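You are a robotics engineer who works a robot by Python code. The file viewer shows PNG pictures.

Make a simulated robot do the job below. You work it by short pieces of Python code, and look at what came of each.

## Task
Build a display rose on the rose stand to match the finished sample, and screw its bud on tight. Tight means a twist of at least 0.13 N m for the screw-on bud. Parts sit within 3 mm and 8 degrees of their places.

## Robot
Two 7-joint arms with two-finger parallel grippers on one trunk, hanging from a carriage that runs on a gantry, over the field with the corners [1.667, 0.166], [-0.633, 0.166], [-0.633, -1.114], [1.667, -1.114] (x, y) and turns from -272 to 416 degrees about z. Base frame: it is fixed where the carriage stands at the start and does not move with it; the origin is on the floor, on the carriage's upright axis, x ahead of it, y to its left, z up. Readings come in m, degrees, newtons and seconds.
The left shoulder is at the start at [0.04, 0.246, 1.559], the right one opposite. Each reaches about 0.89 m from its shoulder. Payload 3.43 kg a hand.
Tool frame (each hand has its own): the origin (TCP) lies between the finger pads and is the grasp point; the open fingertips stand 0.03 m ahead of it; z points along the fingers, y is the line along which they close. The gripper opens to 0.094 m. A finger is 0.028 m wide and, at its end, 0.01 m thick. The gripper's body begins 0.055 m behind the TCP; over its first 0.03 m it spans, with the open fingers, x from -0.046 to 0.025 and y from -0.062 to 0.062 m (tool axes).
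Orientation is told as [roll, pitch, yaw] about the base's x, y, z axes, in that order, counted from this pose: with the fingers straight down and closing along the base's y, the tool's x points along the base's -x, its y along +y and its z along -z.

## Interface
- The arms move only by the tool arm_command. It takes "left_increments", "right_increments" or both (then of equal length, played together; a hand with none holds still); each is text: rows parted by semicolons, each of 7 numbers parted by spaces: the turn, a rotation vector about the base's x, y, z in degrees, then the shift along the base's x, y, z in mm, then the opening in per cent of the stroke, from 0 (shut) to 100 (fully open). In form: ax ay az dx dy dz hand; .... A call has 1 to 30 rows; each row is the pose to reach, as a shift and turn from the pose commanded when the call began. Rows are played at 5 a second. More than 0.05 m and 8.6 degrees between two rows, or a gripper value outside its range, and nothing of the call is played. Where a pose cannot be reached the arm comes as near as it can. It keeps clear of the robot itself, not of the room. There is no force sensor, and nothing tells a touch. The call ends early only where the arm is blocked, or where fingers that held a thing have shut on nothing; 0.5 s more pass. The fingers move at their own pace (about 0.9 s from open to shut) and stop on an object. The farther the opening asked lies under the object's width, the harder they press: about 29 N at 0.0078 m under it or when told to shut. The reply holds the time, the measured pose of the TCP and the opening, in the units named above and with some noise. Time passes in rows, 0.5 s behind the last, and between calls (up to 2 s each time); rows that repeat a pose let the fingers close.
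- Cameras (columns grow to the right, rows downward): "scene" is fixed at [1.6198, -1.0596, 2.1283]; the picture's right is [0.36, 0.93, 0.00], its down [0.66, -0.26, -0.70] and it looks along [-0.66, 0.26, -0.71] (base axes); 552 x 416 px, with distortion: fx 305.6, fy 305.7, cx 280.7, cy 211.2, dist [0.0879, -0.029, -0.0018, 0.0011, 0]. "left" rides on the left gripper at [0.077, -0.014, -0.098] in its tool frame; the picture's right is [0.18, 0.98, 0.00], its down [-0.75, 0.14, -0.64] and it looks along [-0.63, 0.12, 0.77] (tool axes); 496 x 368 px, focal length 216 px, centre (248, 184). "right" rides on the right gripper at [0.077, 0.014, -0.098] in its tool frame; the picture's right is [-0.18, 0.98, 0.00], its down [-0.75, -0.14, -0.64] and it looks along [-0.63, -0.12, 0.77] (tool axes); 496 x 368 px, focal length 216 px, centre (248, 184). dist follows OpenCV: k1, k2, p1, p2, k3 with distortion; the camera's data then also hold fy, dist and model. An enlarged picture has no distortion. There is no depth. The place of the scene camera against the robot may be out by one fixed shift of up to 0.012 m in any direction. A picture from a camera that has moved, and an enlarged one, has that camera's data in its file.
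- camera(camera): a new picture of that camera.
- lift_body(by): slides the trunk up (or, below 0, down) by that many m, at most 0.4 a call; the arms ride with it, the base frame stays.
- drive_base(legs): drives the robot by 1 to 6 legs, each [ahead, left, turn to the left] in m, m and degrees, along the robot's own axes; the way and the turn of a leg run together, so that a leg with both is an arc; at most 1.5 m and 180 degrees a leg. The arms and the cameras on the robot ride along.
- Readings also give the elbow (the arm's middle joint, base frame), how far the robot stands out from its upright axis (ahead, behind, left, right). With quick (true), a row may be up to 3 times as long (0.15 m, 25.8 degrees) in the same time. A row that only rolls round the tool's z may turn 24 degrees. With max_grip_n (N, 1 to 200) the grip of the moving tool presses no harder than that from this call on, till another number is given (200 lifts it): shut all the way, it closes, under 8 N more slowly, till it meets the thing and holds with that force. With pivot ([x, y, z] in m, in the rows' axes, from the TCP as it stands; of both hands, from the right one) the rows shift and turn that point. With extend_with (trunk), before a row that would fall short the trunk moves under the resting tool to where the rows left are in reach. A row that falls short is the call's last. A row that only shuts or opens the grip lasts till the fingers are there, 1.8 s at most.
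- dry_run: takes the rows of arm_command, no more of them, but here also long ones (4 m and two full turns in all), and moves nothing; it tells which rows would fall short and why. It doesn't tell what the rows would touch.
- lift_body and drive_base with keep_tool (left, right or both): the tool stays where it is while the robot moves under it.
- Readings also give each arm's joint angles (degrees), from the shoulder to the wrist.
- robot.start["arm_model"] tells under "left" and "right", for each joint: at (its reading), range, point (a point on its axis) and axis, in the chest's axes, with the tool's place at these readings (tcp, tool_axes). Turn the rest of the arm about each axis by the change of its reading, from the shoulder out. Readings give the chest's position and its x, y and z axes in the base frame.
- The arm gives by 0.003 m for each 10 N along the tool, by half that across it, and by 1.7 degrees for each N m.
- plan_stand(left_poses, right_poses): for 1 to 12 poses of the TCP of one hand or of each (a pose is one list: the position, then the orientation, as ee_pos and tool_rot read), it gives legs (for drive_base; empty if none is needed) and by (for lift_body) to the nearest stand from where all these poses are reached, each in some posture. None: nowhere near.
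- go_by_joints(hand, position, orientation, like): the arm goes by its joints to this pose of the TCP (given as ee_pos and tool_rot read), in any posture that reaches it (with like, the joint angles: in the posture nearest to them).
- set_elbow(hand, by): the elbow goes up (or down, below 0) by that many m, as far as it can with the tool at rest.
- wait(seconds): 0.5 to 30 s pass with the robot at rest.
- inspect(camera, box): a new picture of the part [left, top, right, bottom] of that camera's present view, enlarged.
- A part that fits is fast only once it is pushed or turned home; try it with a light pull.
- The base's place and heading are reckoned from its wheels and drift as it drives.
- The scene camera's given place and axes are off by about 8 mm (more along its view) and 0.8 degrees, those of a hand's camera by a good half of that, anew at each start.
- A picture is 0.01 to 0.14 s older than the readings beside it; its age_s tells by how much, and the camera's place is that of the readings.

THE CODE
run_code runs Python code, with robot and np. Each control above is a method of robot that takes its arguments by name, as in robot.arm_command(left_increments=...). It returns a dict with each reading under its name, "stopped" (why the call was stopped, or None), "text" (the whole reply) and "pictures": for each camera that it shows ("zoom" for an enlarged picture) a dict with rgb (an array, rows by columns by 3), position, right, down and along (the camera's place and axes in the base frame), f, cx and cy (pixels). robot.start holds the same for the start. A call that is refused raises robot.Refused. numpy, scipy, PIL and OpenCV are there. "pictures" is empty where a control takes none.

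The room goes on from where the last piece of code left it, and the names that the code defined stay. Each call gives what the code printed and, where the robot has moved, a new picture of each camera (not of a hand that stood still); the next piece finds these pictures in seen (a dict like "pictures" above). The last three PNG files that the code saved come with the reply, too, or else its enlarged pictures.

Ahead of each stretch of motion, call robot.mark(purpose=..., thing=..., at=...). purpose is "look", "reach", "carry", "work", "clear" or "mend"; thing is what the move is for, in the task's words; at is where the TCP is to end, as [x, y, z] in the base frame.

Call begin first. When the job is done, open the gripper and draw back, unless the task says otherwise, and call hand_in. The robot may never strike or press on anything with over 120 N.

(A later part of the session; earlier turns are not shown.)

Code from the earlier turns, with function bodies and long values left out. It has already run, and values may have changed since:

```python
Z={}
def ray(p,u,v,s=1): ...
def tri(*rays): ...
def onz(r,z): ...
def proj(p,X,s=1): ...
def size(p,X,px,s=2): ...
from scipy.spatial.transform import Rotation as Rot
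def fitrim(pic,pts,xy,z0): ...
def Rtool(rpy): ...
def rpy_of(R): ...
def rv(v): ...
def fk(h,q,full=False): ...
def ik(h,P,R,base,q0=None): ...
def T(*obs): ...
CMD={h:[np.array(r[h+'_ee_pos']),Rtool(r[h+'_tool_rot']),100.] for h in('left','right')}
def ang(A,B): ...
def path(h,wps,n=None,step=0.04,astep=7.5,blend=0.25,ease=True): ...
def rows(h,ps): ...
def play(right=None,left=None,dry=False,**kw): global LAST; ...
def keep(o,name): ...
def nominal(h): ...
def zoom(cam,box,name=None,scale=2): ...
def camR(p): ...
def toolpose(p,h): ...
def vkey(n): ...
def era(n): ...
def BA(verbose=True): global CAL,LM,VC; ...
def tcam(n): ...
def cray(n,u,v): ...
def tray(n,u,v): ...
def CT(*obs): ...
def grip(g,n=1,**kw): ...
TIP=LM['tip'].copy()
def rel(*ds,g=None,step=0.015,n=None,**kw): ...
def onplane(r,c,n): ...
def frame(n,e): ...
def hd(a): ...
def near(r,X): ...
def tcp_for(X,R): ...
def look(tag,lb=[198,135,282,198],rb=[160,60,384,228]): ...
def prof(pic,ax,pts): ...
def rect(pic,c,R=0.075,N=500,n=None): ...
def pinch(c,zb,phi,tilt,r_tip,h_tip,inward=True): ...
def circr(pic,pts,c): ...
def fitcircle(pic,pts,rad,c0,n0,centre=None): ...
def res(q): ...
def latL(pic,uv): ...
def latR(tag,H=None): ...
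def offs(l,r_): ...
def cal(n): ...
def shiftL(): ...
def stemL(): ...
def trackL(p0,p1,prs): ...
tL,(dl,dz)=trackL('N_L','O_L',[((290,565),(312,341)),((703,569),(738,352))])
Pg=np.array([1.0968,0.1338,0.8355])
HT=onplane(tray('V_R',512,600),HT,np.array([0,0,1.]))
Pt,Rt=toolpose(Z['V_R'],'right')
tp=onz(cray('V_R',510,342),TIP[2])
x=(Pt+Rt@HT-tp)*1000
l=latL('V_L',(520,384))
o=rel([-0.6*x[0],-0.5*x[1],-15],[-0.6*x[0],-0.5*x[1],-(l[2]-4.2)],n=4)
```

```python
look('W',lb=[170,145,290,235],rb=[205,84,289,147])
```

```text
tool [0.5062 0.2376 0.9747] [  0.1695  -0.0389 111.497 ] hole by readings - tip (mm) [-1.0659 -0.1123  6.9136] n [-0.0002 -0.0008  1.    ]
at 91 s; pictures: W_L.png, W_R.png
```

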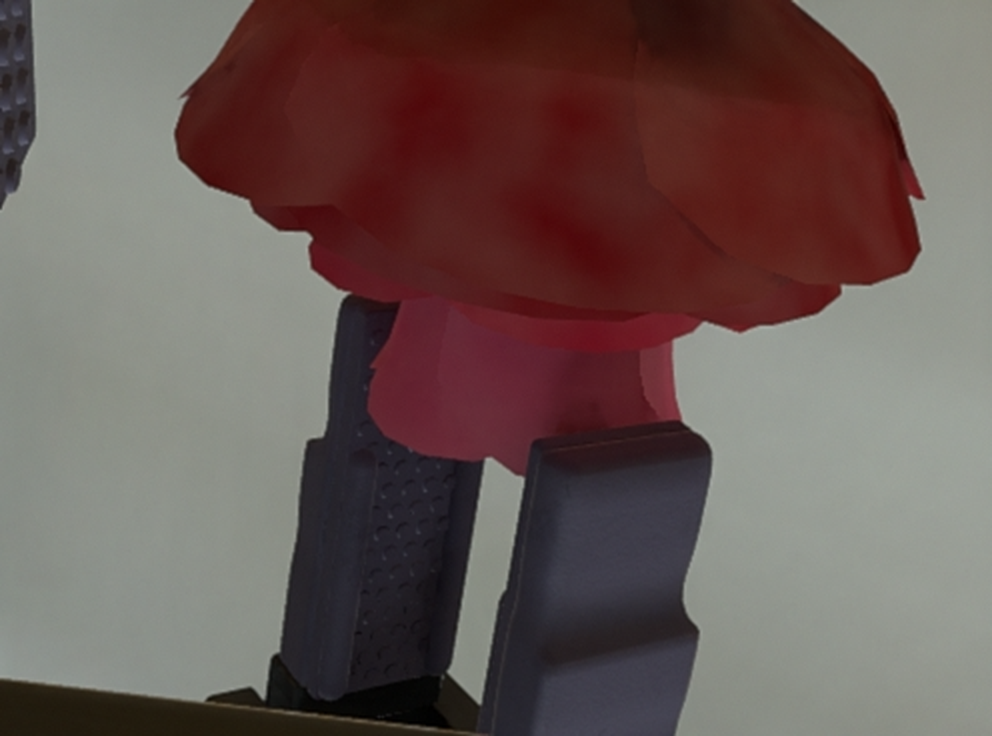

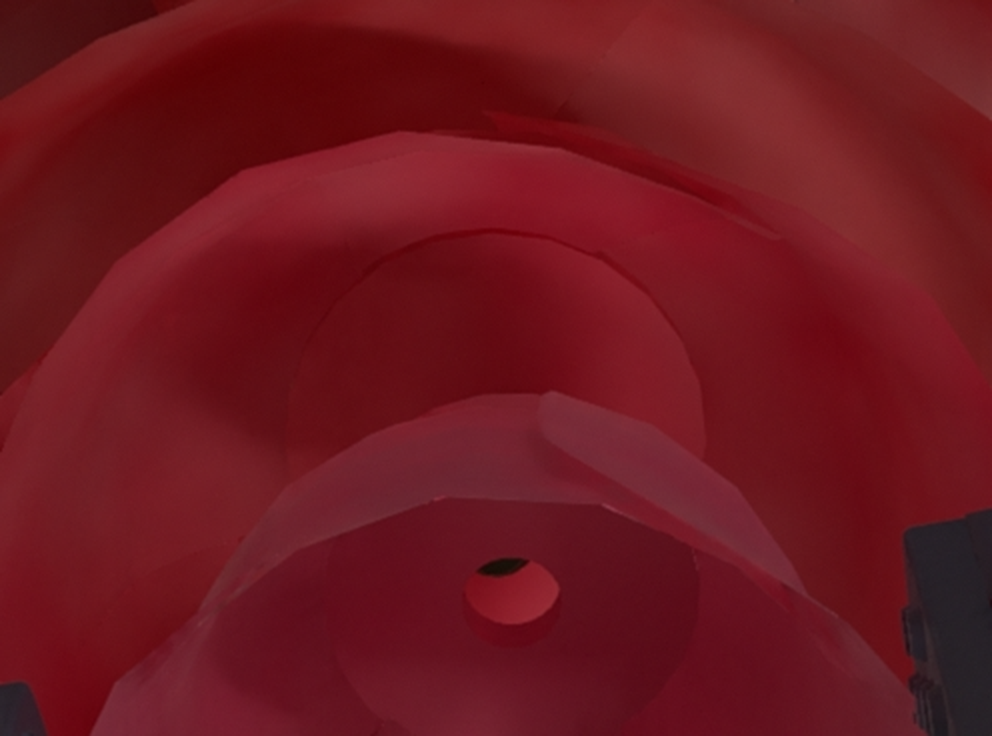

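```python
P,R,_=CMD['right']
o=play([[P+np.array(d)/1000,R,0] for d in([0.9,-0.2,-1],[0.9,-0.2,-4.5],[0.9,-0.2,-9])])
look('X',lb=[170,145,290,235],rb=[205,84,289,147])
```

```text
right pos [0.5074, 0.2386, 0.9645] rot [0.3, -0.2, 111.5] w 0.0477 err mm [-0.1 -0.6 -1.6] deg 0.62 q [73.6, -4.6, -110.4, 86.0, -69.6, -15.0, 159.0]
t 91.7 stopped None chest [0.5808, -0.1023, 1.4382]
tool [0.5069 0.2382 0.9636] [  0.257   -0.0827 111.5122] hole by readings - tip (mm) [-0.4583  0.5074 -4.1466] n [ 0.0015 -0.001   1.    ]
at 92 s; pictures: scene, right, X_L.png, X_R.png
```

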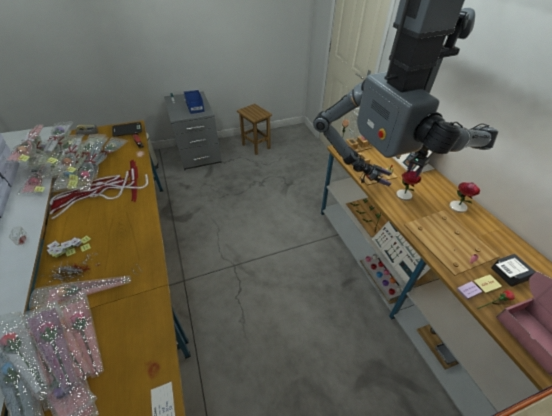

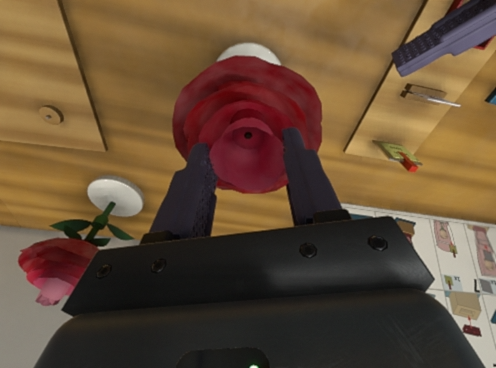

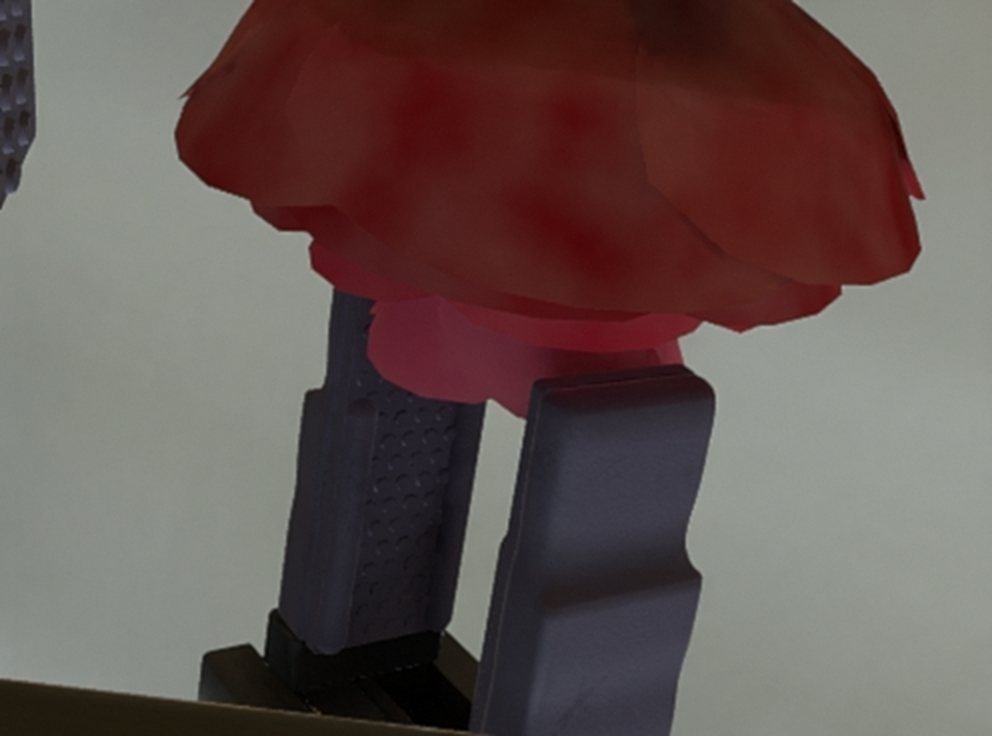

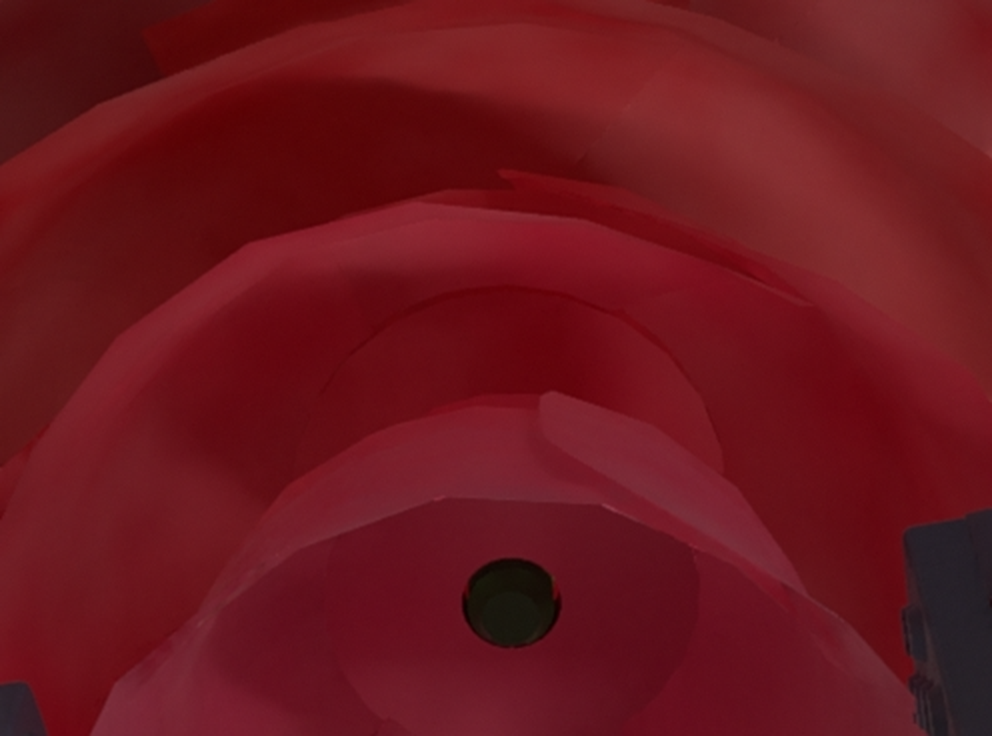

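```python
o=rel([0,0,-4.8],n=1)
P,R,_=CMD['right']
robot.mark(purpose='clear',thing='smallest petal cup',at=list(P+[0,0,0.025]))
o=grip(62)
zoom('right',[170,70,330,190],'Y_R',2)
bb=onz(cray('S_bud',437,158),.7682);bt=CT(('d_bud',158,527),('s_p2',607,407),('S_bud',487,560));print(bb,bt)
print(prof('S_budL',bb,[(305,184),(311,247),(296,310),(290,355),(303,450),(325,515)]),prof('S_budL',bb,[(426,212),(434,277),(475,355),(492,420),(498,490),(494,557),(465,566)]))
BUD=(bb+bt[0])/2;Pg=np.r_[BUD[:2],0.768+0.0445+0.0295]
Y=lambda a:Rtool([0,0,a])
Ps=np.r_[TIP[:2],0.975]
W=[(P+[0.06,0,0.035],Y(130),50),(Pg+[0,0,0.04],Y(270),50),(Pg,Y(270),50),(Pg+[0,0,0.04],Y(270),50),(Ps+[0.12,0,0.05],Y(400),50),(Ps+[0,0,0.05],Y(420),50),(Ps,Y(420),50),(Ps,Y(330),50),(Ps,Y(240),50),(Ps,Y(150),50),(Ps,Y(120),50),(Ps,Y(100),50),(Ps,Y(80),50)]
d=play([list(w) for w in W],dry=True)
```

```text
right pos [0.506, 0.237, 0.9604] rot [0.3, -0.2, 111.5] w 0.0477 err mm [-1.5 -2.2 -0.9] deg 0.62 q [73.1, -4.7, -110.8, 85.3, -69.2, -15.2, 158.5]
t 92.1 stopped None chest [0.5807, -0.1024, 1.4382]
right pos [0.506, 0.2371, 0.9603] rot [0.3, -0.2, 111.5] w 0.0578 err mm [-1.5 -2.1 -1. ] deg 0.62 q [73.1, -4.8, -110.8, 85.3, -69.2, -15.2, 158.5]
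t 92.9 stopped None chest [0.5808, -0.1023, 1.4382]
[1.0681 0.2314 0.7682] (array([1.0683, 0.2275, 0.8275]), [0.2, 0.5, 0.7])
[(9.6, 769.5), (10.0, 779.5), (13.3, 790.5), (15.0, 798.2), (15.1, 813.7), (13.4, 824.0)] [(6.3, 768.8), (6.2, 779.3), (10.5, 790.7), (11.8, 801.2), (11.4, 813.2), (9.5, 825.2), (5.2, 827.9)]
right hand would fall short: row 5, 6, 7, 8, 9, 13 (row 5: joint 5, 7 at its end (1 is at the shoulder); short by 0.09 m and 45.0 degrees; another posture of the arm reaches the last pose; with extend_with the robot looks for a place from which the rows are in reach)
at 93 s; pictures: scene, right, Y_R.png
```

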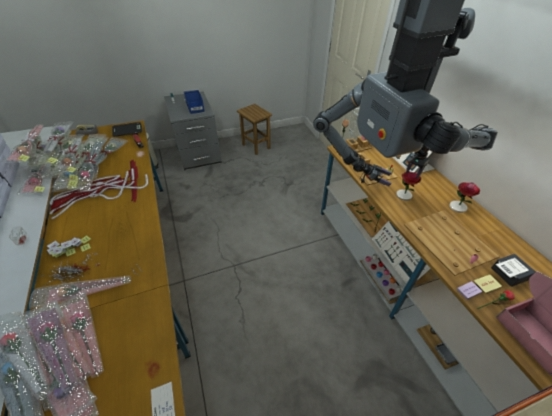

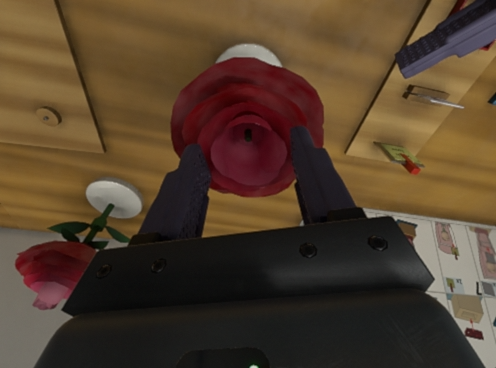

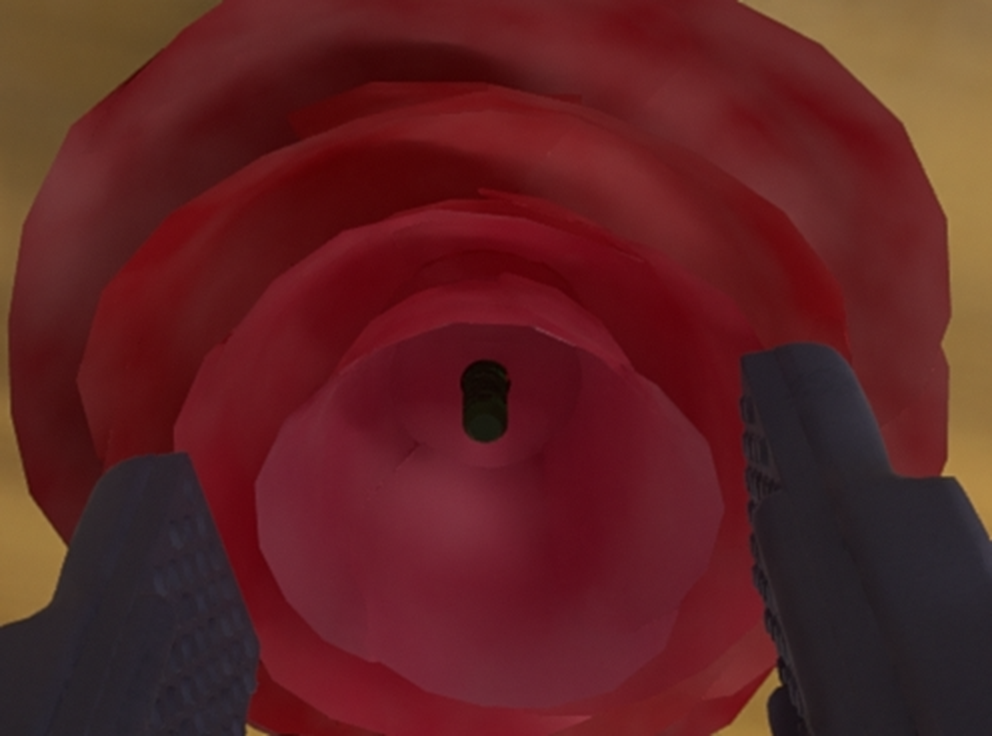

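```python
for y0,y1 in [(200,330),(240,330),(240,360),(180,360),(180,300),(150,270),(270,330)]:
    ys=list(range(y1-60,-61,-30))
    W=[(P+[0.06,0,0.035],Y(120),50),(Pg+[0,0,0.04],Y(y0),50),(Pg,Y(y0),50),(Pg+[0,0,0.04],Y(y0),50),(Ps+[0.12,0,0.05],Y(y1-20),50),(Ps+[0,0,0.05],Y(y1),50),(Ps,Y(y1),50)]+[(Ps,Y(a),50) for a in ys]
    print(y0,y1,dict(zip(range(8,30),ys)));play([list(w) for w in W],dry=True)
```

```text
200 330 {8: 270, 9: 240, 10: 210, 11: 180, 12: 150, 13: 120, 14: 90, 15: 60, 16: 30, 17: 0, 18: -30, 19: -60}
right hand would fall short: row 5, 6, 7, 8, 15, 16, 17, 18, 19 (row 5: joint 5, 7 at its end (1 is at the shoulder); short by 0.205 m and 110.0 degrees; another posture of the arm reaches the last pose; with extend_with the robot looks for a place from which the rows are in reach)
240 330 {8: 270, 9: 240, 10: 210, 11: 180, 12: 150, 13: 120, 14: 90, 15: 60, 16: 30, 17: 0, 18: -30, 19: -60}
right hand would fall short: row 5, 6, 7, 8, 15, 16, 17, 18, 19 (row 5: joint 5, 7 at its end (1 is at the shoulder); short by 0.185 m and 115.0 degrees; another posture of the arm reaches the last pose; with extend_with the robot looks for a place from which the rows are in reach)
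240 360 {8: 300, 9: 270, 10: 240, 11: 210, 12: 180, 13: 150, 14: 120, 15: 90, 16: 60, 17: 30, 18: 0, 19: -30, 20: -60}
right hand would fall short: row 5, 6, 7, 8, 9, 16, 17, 18, 19, 20 (row 5: joint 5, 7 at its end (1 is at the shoulder); short by 0.162 m and 90.0 degrees; another posture of the arm reaches the last pose; with extend_with the robot looks for a place from which the rows are in reach)
180 360 {8: 300, 9: 270, 10: 240, 11: 210, 12: 180, 13: 150, 14: 120, 15: 90, 16: 60, 17: 30, 18: 0, 19: -30, 20: -60}
right hand would fall short: row 5, 6, 7, 8, 9, 16, 17, 18, 19, 20 (row 5: joint 5, 7 at its end (1 is at the shoulder); short by 0.194 m and 83.0 degrees; another posture of the arm reaches the last pose; with extend_with the robot looks for a place from which the rows are in reach)
180 300 {8: 240, 9: 210, 10: 180, 11: 150, 12: 120, 13: 90, 14: 60, 15: 30, 16: 0, 17: -30, 18: -60}
right hand would fall short: row 6, 7, 8, 14, 15, 16, 17, 18 (row 6: joint 5, 7 at its end (1 is at the shoulder); short by 0.056 m and 159.0 degrees; another posture of the arm reaches the last pose; with extend_with the robot looks for a place from which the rows are in reach)
150 270 {8: 210, 9: 180, 10: 150, 11: 120, 12: 90, 13: 60, 14: 30, 15: 0, 16: -30, 17: -60}
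right hand would fall short: row 13, 14, 15, 16, 17 (row 13: joint 5, 7 at its end (1 is at the shoulder); short by 0.002 m and 30.0 degrees; another posture of the arm reaches the last pose; with extend_with the robot looks for a place from which the rows are in reach)
270 330 {8: 270, 9: 240, 10: 210, 11: 180, 12: 150, 13: 120, 14: 90, 15: 60, 16: 30, 17: 0, 18: -30, 19: -60}
right hand would fall short: row 5, 6, 7, 8, 15, 16, 17, 18, 19 (row 5: joint 5, 7 at its end (1 is at the shoulder); short by 0.171 m and 118.0 degrees; another posture of the arm reaches the last pose; with extend_with the robot looks for a place from which the rows are in reach)
at 93 s; pictures: scene
```

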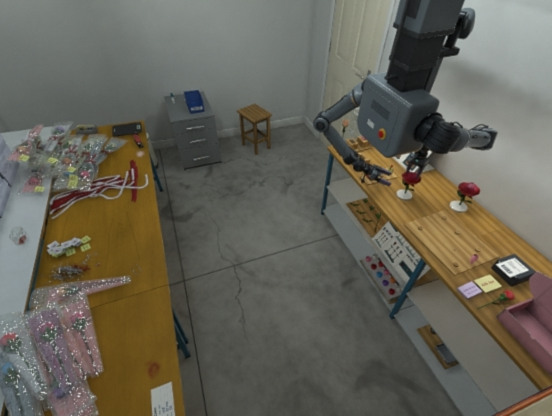

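```python
def rows(h,ps):
    P0,Rr,_=CMD[h];prev=np.zeros(3);out=[]
    for P,R,g in ps:
        v=np.degrees(Rot.from_matrix(R@Rr.T).as_rotvec());a=np.linalg.norm(v)
        u=v/a if a>1e-6 else (prev/np.linalg.norm(prev) if np.linalg.norm(prev)>1e-6 else np.zeros(3))
        v=min([v+u*360*k for k in(0,-1,1,-2,2)],key=lambda w:np.linalg.norm(w-prev));prev=v
        out.append(' '.join('%.3f'%x for x in np.r_[v,(P-P0)*1000,g]))
    return '; '.join(out)
for y0,y1 in [(270,420),(260,400),(240,360)]:
    ys=list(range(y1-60,30,-30))
    W=[(P+[0.06,0,0.035],Y(120),50),(Pg+[0,0,0.04],Y(y0),50),(Pg,Y(y0),50),(Pg+[0,0,0.04],Y(y0),50),(Ps+[0.12,0,0.05],Y(y1-20),50),(Ps+[0,0,0.05],Y(y1),50),(Ps,Y(y1),50)]+[(Ps,Y(a),50) for a in ys]
    print(y0,y1,dict(zip(range(8,30),ys)));play([list(w) for w in W],dry=True)
```

```text
270 420 {8: 360, 9: 330, 10: 300, 11: 270, 12: 240, 13: 210, 14: 180, 15: 150, 16: 120, 17: 90, 18: 60}
right hand would fall short: row 18 (row 18: joint 5, 7 at its end (1 is at the shoulder); short by 0.002 m and 30.0 degrees; another posture of the arm reaches the last pose; with extend_with the robot looks for a place from which the rows are in reach)
260 400 {8: 340, 9: 310, 10: 280, 11: 250, 12: 220, 13: 190, 14: 160, 15: 130, 16: 100, 17: 70, 18: 40}
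right hand would fall short: row 17, 18 (row 17: joint 5, 7 at its end (1 is at the shoulder); short by 0.001 m and 20.0 degrees; another posture of the arm reaches the last pose; with extend_with the robot looks for a place from which the rows are in reach)
240 360 {8: 300, 9: 270, 10: 240, 11: 210, 12: 180, 13: 150, 14: 120, 15: 90, 16: 60}
right hand would fall short: row 16 (row 16: joint 5, 7 at its end (1 is at the shoulder); short by 0.002 m and 30.0 degrees; another posture of the arm reaches the last pose; with extend_with the robot looks for a place from which the rows are in reach)
at 93 s; pictures: scene
```

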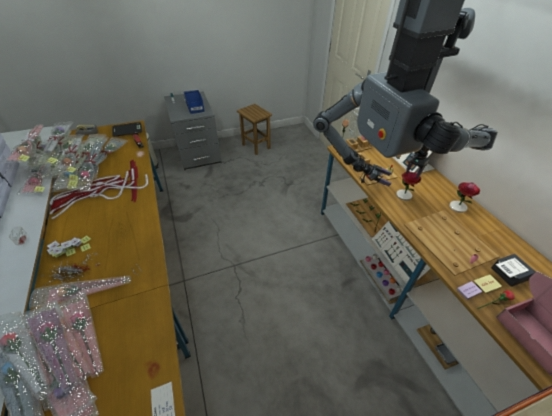

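```python
robot.mark(purpose='reach',thing='screw-on bud',at=list(Pg))
pr=path('right',[(P+[0,0,0.025],Y(111),62),(P+[0.06,0,0.035],Y(126),60),(Pg+[-0.04,0,0.08],Y(258),48),(Pg+[0,0,0.03],Y(270),48)],astep=8.3)
d=play(pr,dry=True);print(len(pr))
if 'every row' in d['text']: o=play(pr)
```

```text
every row is in reach
21
right pos [1.0666, 0.2269, 0.8701] rot [0.0, 0.0, -89.6] w 0.046 err mm [-1.6 -2.6 -1.9] deg 0.4 q [67.1, 67.9, -121.1, 88.7, -37.4, -7.4, -70.9]
t 97.7 stopped None chest [0.5807, -0.1023, 1.4388]
at 98 s; pictures: scene, right
```

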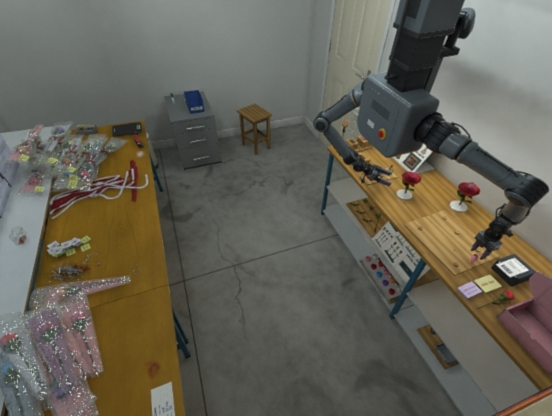

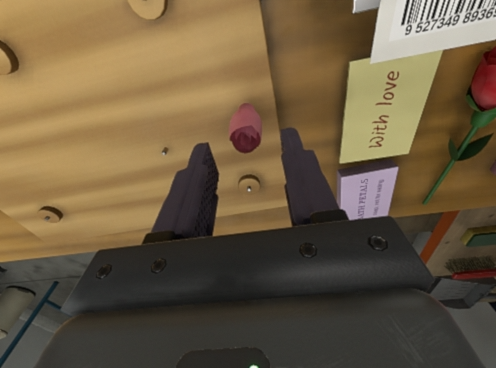

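```python
zoom('left',[165,75,325,195],'Z_L',2)
zoom('right',[195,85,303,166],'Z_R',2)
print(toolpose(Z['Z_R'],'right')[0],proj(cal('Z_R'),np.array([np.r_[BUD[:2],z] for z in(.768,.80,.825)]),2))
```

```text
[1.068  0.2288 0.8705] [[488.9116 250.6086]
 [487.6313 384.2564]
 [486.3599 516.9875]]
at 98 s; pictures: Z_L.png, Z_R.png
```

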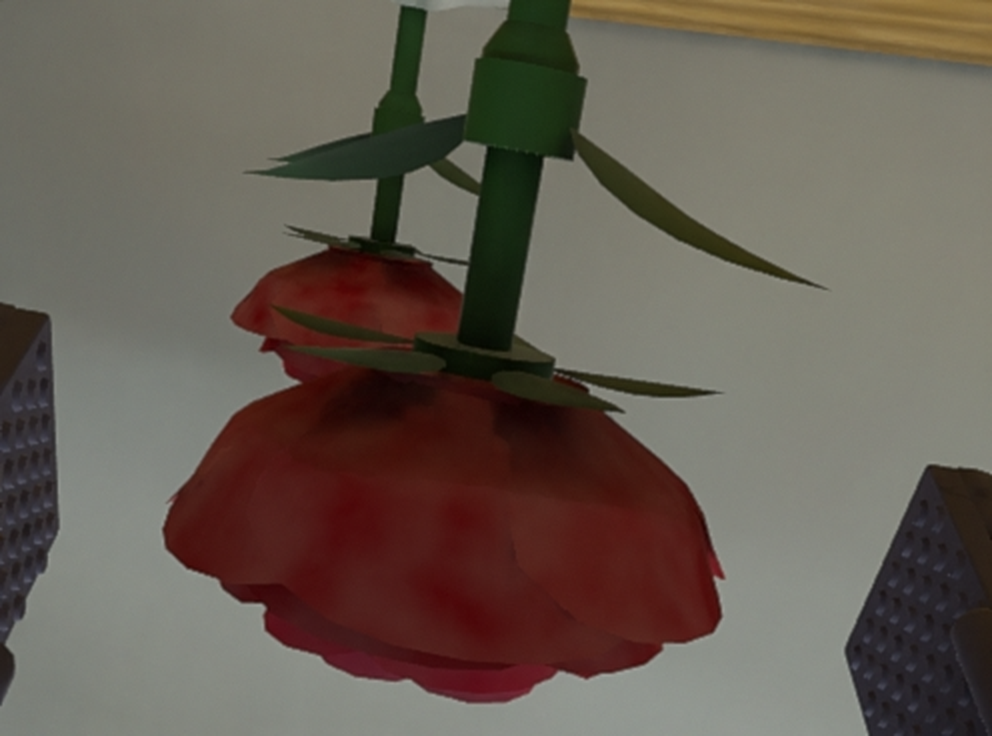

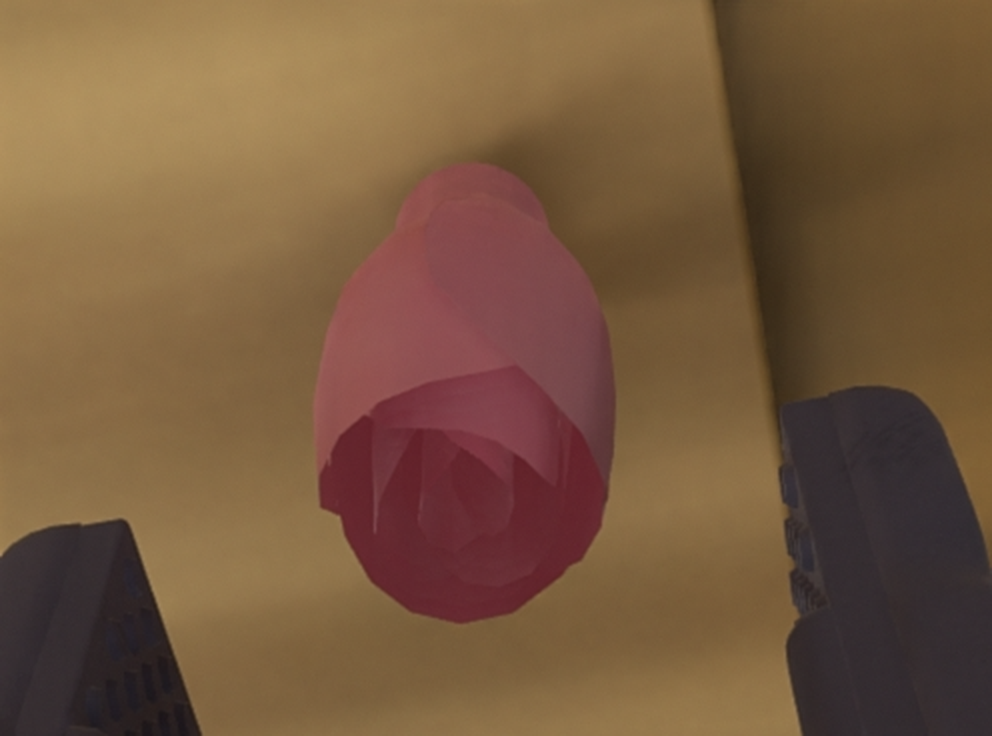

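```python
Pt,Rt=toolpose(Z['Z_R'],'right');b=onz(cray('Z_R',473,234),.7682);print(b,(b-Pt)*1000,CMD['right'][0])
o=rel([-1.3,1.7,-14],[-1.3,1.7,-29.3],g=40,n=3)
zoom('right',[195,100,303,181],'aa_R',2)
print(toolpose(Z['aa_R'],'right')[0],proj(tcam('aa_R'),np.array([[0,0,z] for z in(.074,.042,.017)]),2))
```

```text
[1.0669 0.2316 0.7682] [  -1.0749    2.7772 -102.3399] [1.0682 0.2295 0.872 ]
right pos [1.0675, 0.2299, 0.8421] rot [-0.1, -0.1, -89.6] w 0.04 err mm [ 0.6 -1.3 -0.6] deg 0.42 q [63.2, 63.8, -121.1, 83.3, -34.0, -5.8, -70.8]
t 98.8 stopped None chest [0.5808, -0.1023, 1.4388]
[1.0667 0.2298 0.8414] [[485.7606 237.1937]
 [484.3207 408.6858]
 [482.8443 584.513 ]]
at 99 s; pictures: scene, right, aa_R.png
```

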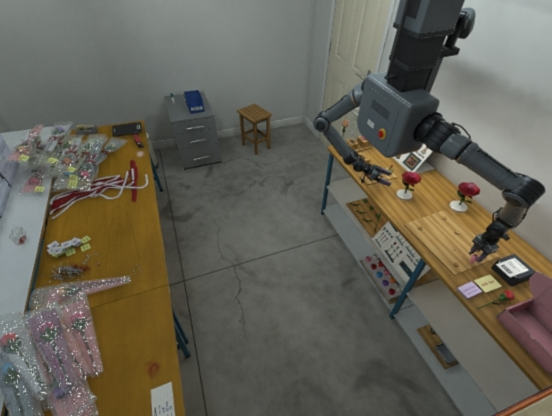

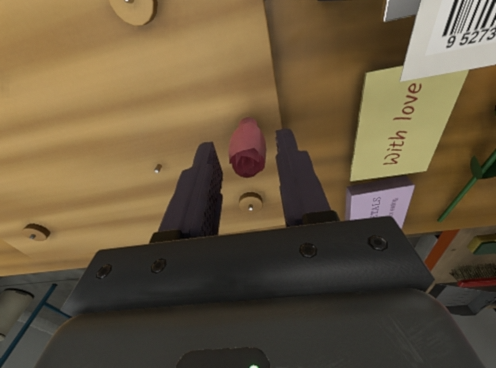

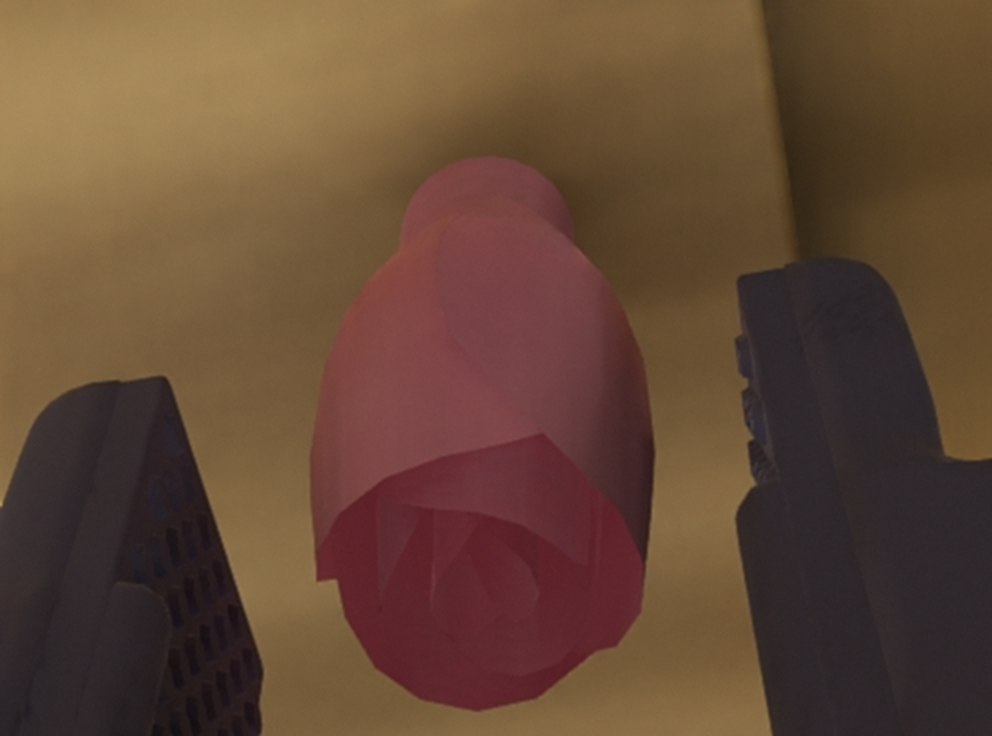

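```python
o=grip(0,max_grip_n=12)
zoom('right',[195,100,303,181],'ab_R',2)
P,R,_=CMD['right']
if 0.018<o['right_width']<0.03:
    HT=np.array([0,0,0.0737]);NT=np.array([0,0,-1.]);Rp=Y(420);Pp=tcp_for(TIP+[0,0,0.044],Rp)
    pr=path('right',[(P+[0,0,0.035],R,0),(Pp+[0.12,0,-0.003],Y(392),0),(Pp+[0.015,0,0.003],Rp,0),(Pp,Rp,0)],astep=8.3)
    d=play(pr,dry=True);print(len(pr))
    if 'every row' in d['text']:
        robot.mark(purpose='carry',thing='screw-on bud',at=[TIP[0],TIP[1],0.977])
        o=play(pr)
```

```text
right pos [1.067, 0.2303, 0.8421] rot [-0.1, -0.1, -89.6] w 0.0261 err mm [ 0.1 -0.9 -0.6] deg 0.42 q [63.2, 63.8, -121.1, 83.3, -34.0, -5.9, -70.7]
t 100.2 stopped None chest [0.5808, -0.1023, 1.4388]
every row is in reach
21
right pos [0.5061, 0.2388, 1.022] rot [0.0, -0.1, 60.3] w 0.0261 err mm [-0.1 -1.1 -1.9] deg 0.32 q [87.3, -6.7, -114.9, 94.4, -65.8, -4.6, -140.0]
t 104.9 stopped None chest [0.5808, -0.1023, 1.4382]
at 105 s; pictures: scene, right, ab_R.png
```

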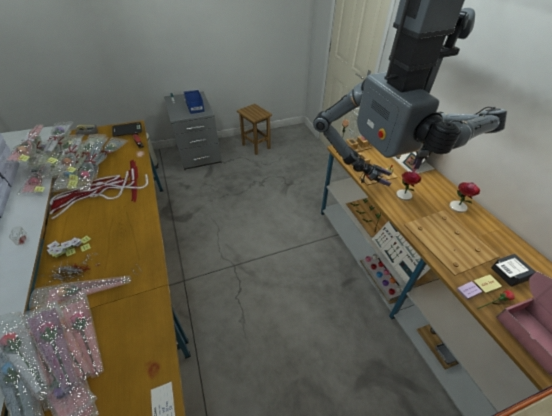

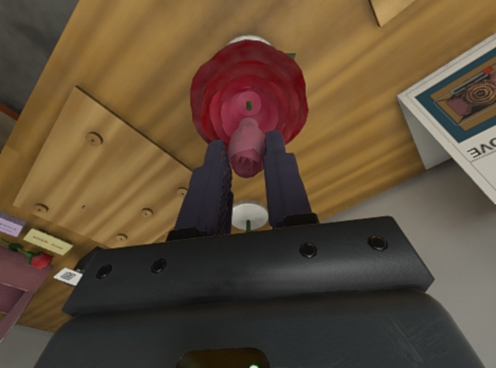

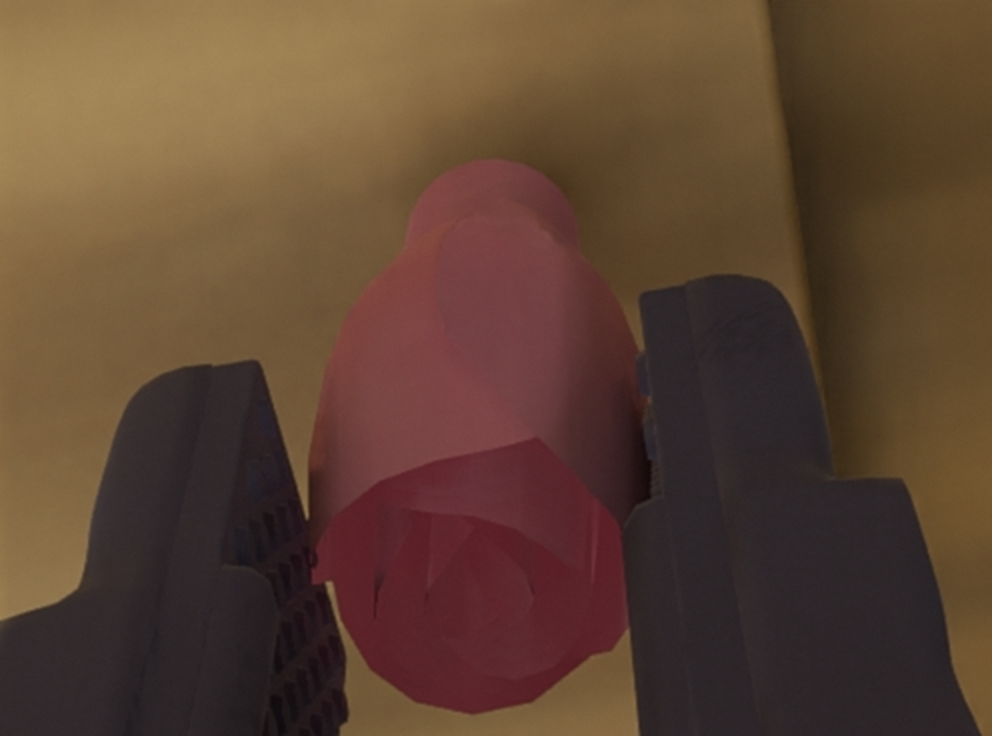

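```python
look('ac',lb=[184,165,280,237],rb=[195,90,303,171])
zoom('right',[195,100,303,181],'ac_R2',2)
```

```text
tool [0.5066 0.2387 1.0223] [-0.0311 -0.0476 60.4107] hole by readings - tip (mm) [ 0.4414 -1.1023 42.3726] n [-0.0009 -0.0005  1.    ]
at 105 s; pictures: ac_L.png, ac_R.png, ac_R2.png
```

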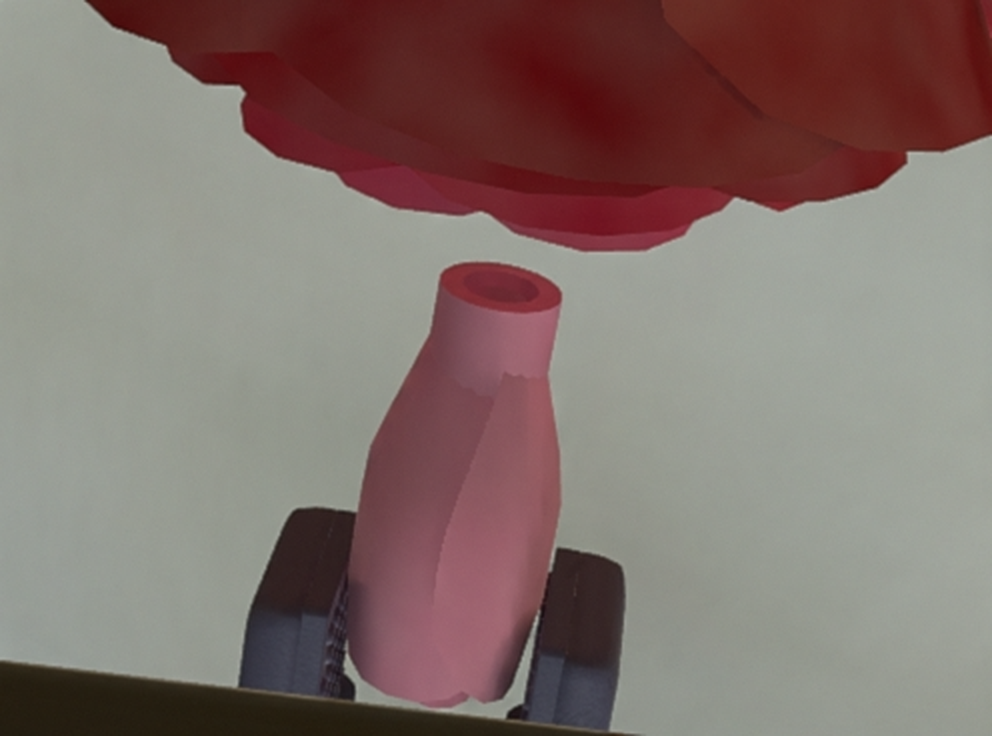

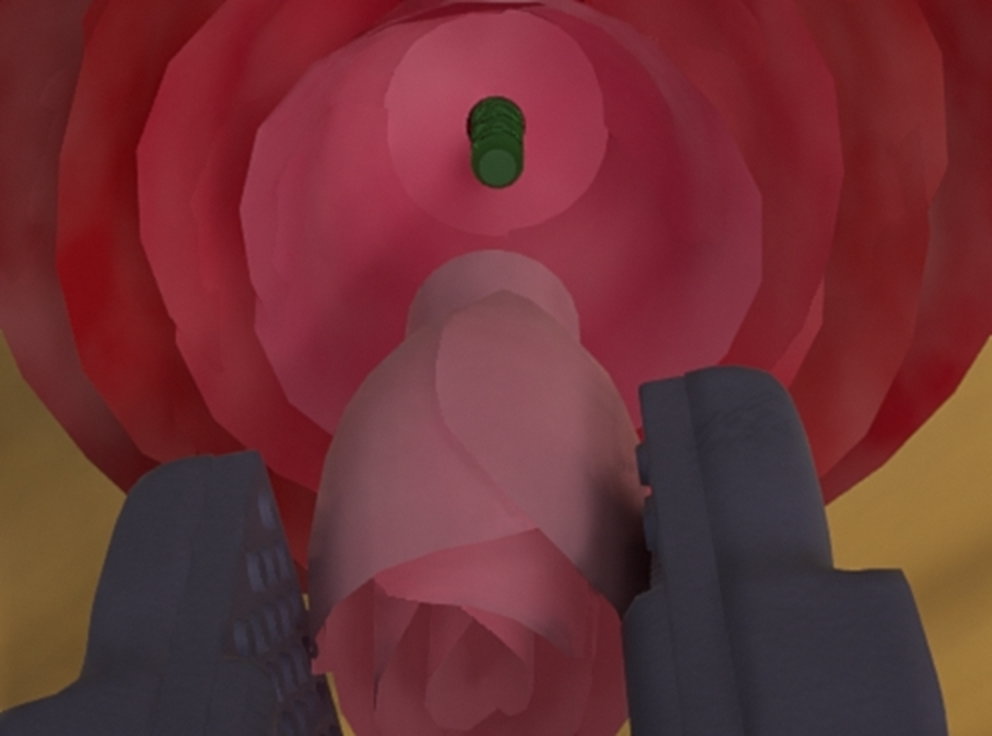

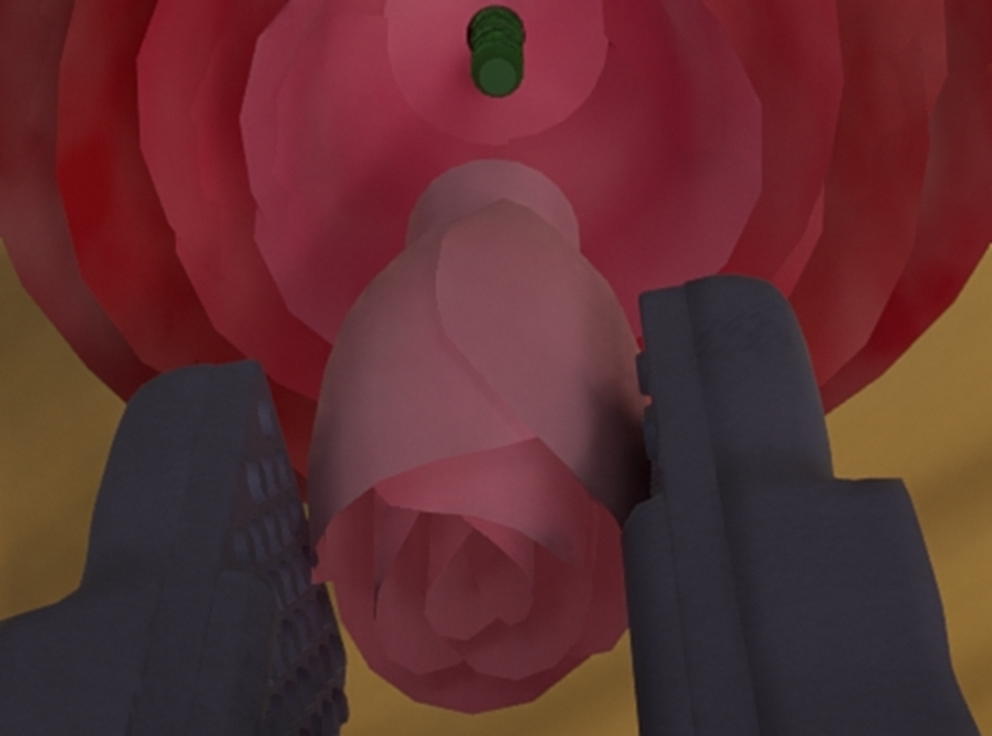

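```python
e=onplane(tray('ac_R',493,250),HT,np.array([0,0,1.]));u=CAL['right'][0][:2]-e[:2];u/=np.linalg.norm(u);rb=size(cal('ac_L'),TIP+[0,0,.043],123)/2
HT=np.r_[e[:2]-u*rb,HT[2]];print(rb,HT)
Pt,Rt=toolpose(Z['ac_R'],'right');tp=onz(cray('ac_R',497,166),TIP[2]);x=(Pt+Rt@HT-tp)*1000;print('tip',(tp-TIP)*1000,'hole-tip',x,x[:2]@tL)
print('hub top',tri(cray('ac_R',496,124),(tp,np.array([0,0,1.]))))
l=latL('ac_L',(501,286));print(l)
o=rel([-0.5*x[0],-0.5*x[1],-15],[-0.5*x[0],-0.5*x[1],-(l[2]-2.0)],n=4)
```

```text
0.007871997004373927 [-0.0003  0.0006  0.0737]
tip [-0.0633 -0.0457  0.    ] hole-tip [ 0.1015 -0.5073 42.3725] 0.353687587309408
hub top (array([0.5062, 0.2398, 0.8932]), [0.1, 0.1])
(array([ 0.8498, -0.5272]), np.float64(0.6248243442757672), np.float64(44.46888450663011))
right pos [0.5073, 0.2379, 0.9823] rot [0.1, -0.1, 60.3] w 0.0261 err mm [ 1.2 -2.2  0.9] deg 0.33 q [83.1, -8.0, -118.7, 89.6, -62.2, -6.8, -142.9]
t 106.1 stopped None chest [0.5808, -0.1023, 1.4382]
at 106 s; pictures: scene, right
```

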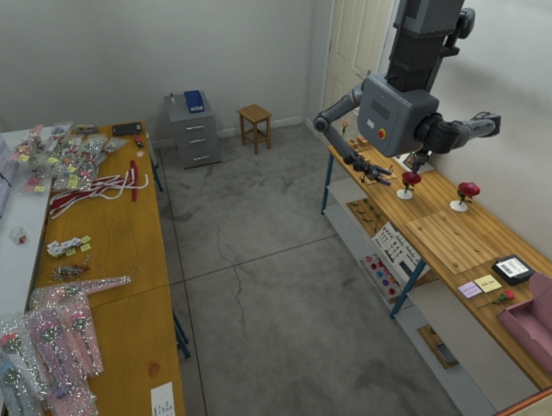

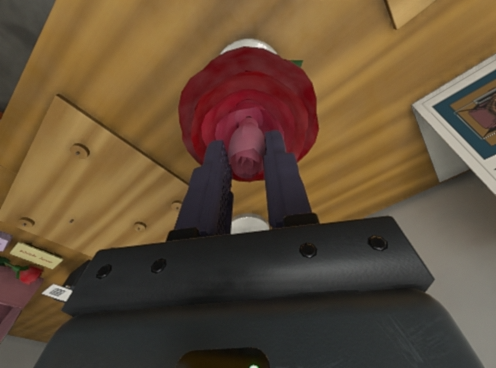

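```python
look('ad',lb=[184,165,280,237],rb=[195,90,303,171])
```

```text
tool [0.5059 0.2395 0.9813] [ 0.0574 -0.0449 60.4622] hole by readings - tip (mm) [-0.7508  0.3157  1.4479] n [ 0.0005 -0.0012  1.    ]
at 106 s; pictures: ad_L.png, ad_R.png
```

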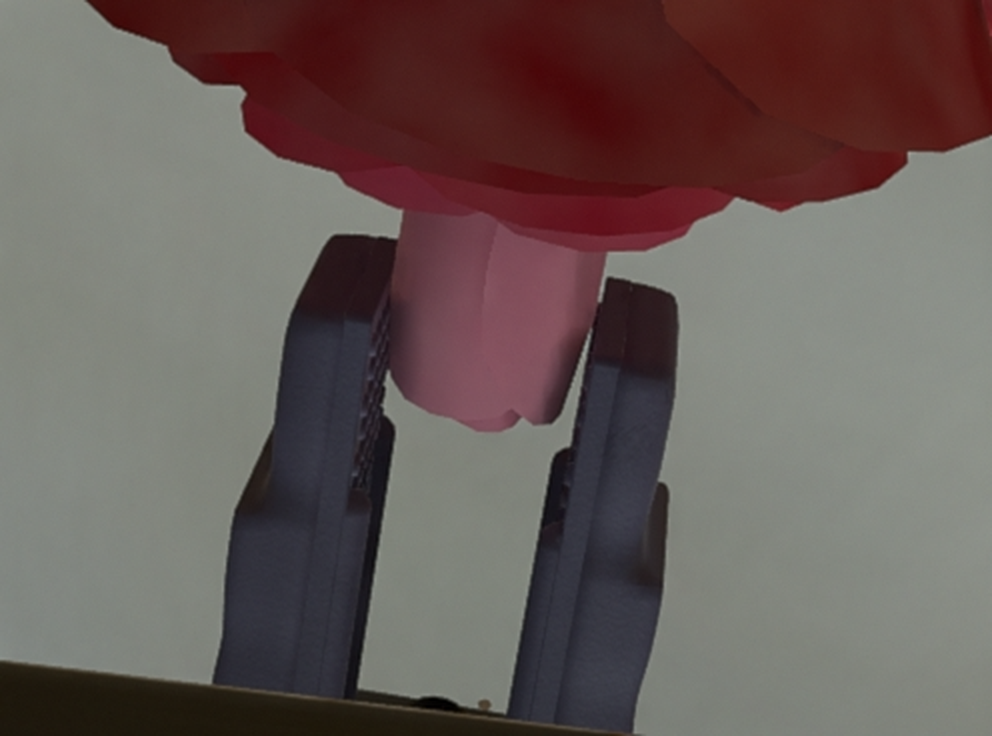

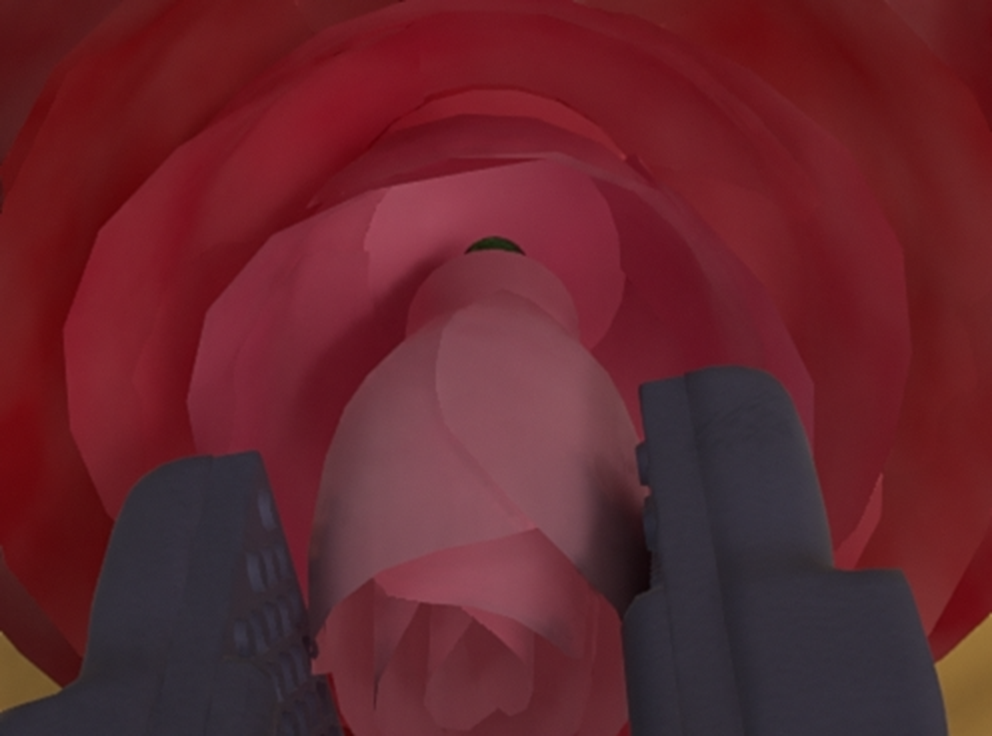

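```python
tL,(dl,dz)=trackL('ac_L','ad_L',[((441,708),(488,432)),((466,692),(514,409))])
TOP0=latL('ac_L',(441,708))[2]-l[2];print('top above foot',TOP0,'gap',l[2]+dz)
robot.mark(purpose='work',thing='screw-on bud',at=[TIP[0],TIP[1],0.967])
P,R,_=CMD['right']
o=play([[P+np.array(d)/1000,R,0] for d in([0,0,-2.5],[0,0,-5],[0,0,-7])])
```

```text
[[-0.16, -42.75], [0.01, -43.51]]
top above foot 63.52132633237529 gap 1.337808034371612
right pos [0.5066, 0.2398, 0.975] rot [0.0, -0.1, 60.2] w 0.0261 err mm [ 0.5 -0.3  0.6] deg 0.22 q [82.4, -8.3, -119.3, 88.6, -61.7, -7.0, -143.5]
t 106.9 stopped None chest [0.582, -0.1023, 1.4382]
at 107 s; pictures: scene, right
```

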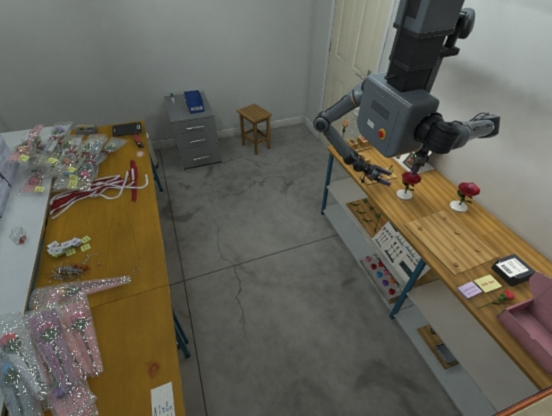

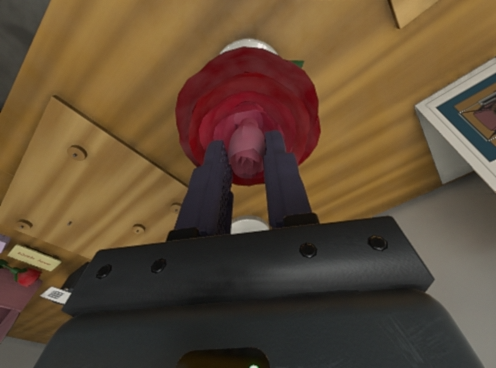

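```python
look('ae',lb=[184,165,280,237],rb=[195,90,303,171])
```

```text
tool [0.505  0.2405 0.9735] [-0.0412 -0.0364 60.3575] hole by readings - tip (mm) [-1.4959  1.2566 -6.4401] n [-0.0009 -0.0002  1.    ]
at 107 s; pictures: ae_L.png, ae_R.png
```

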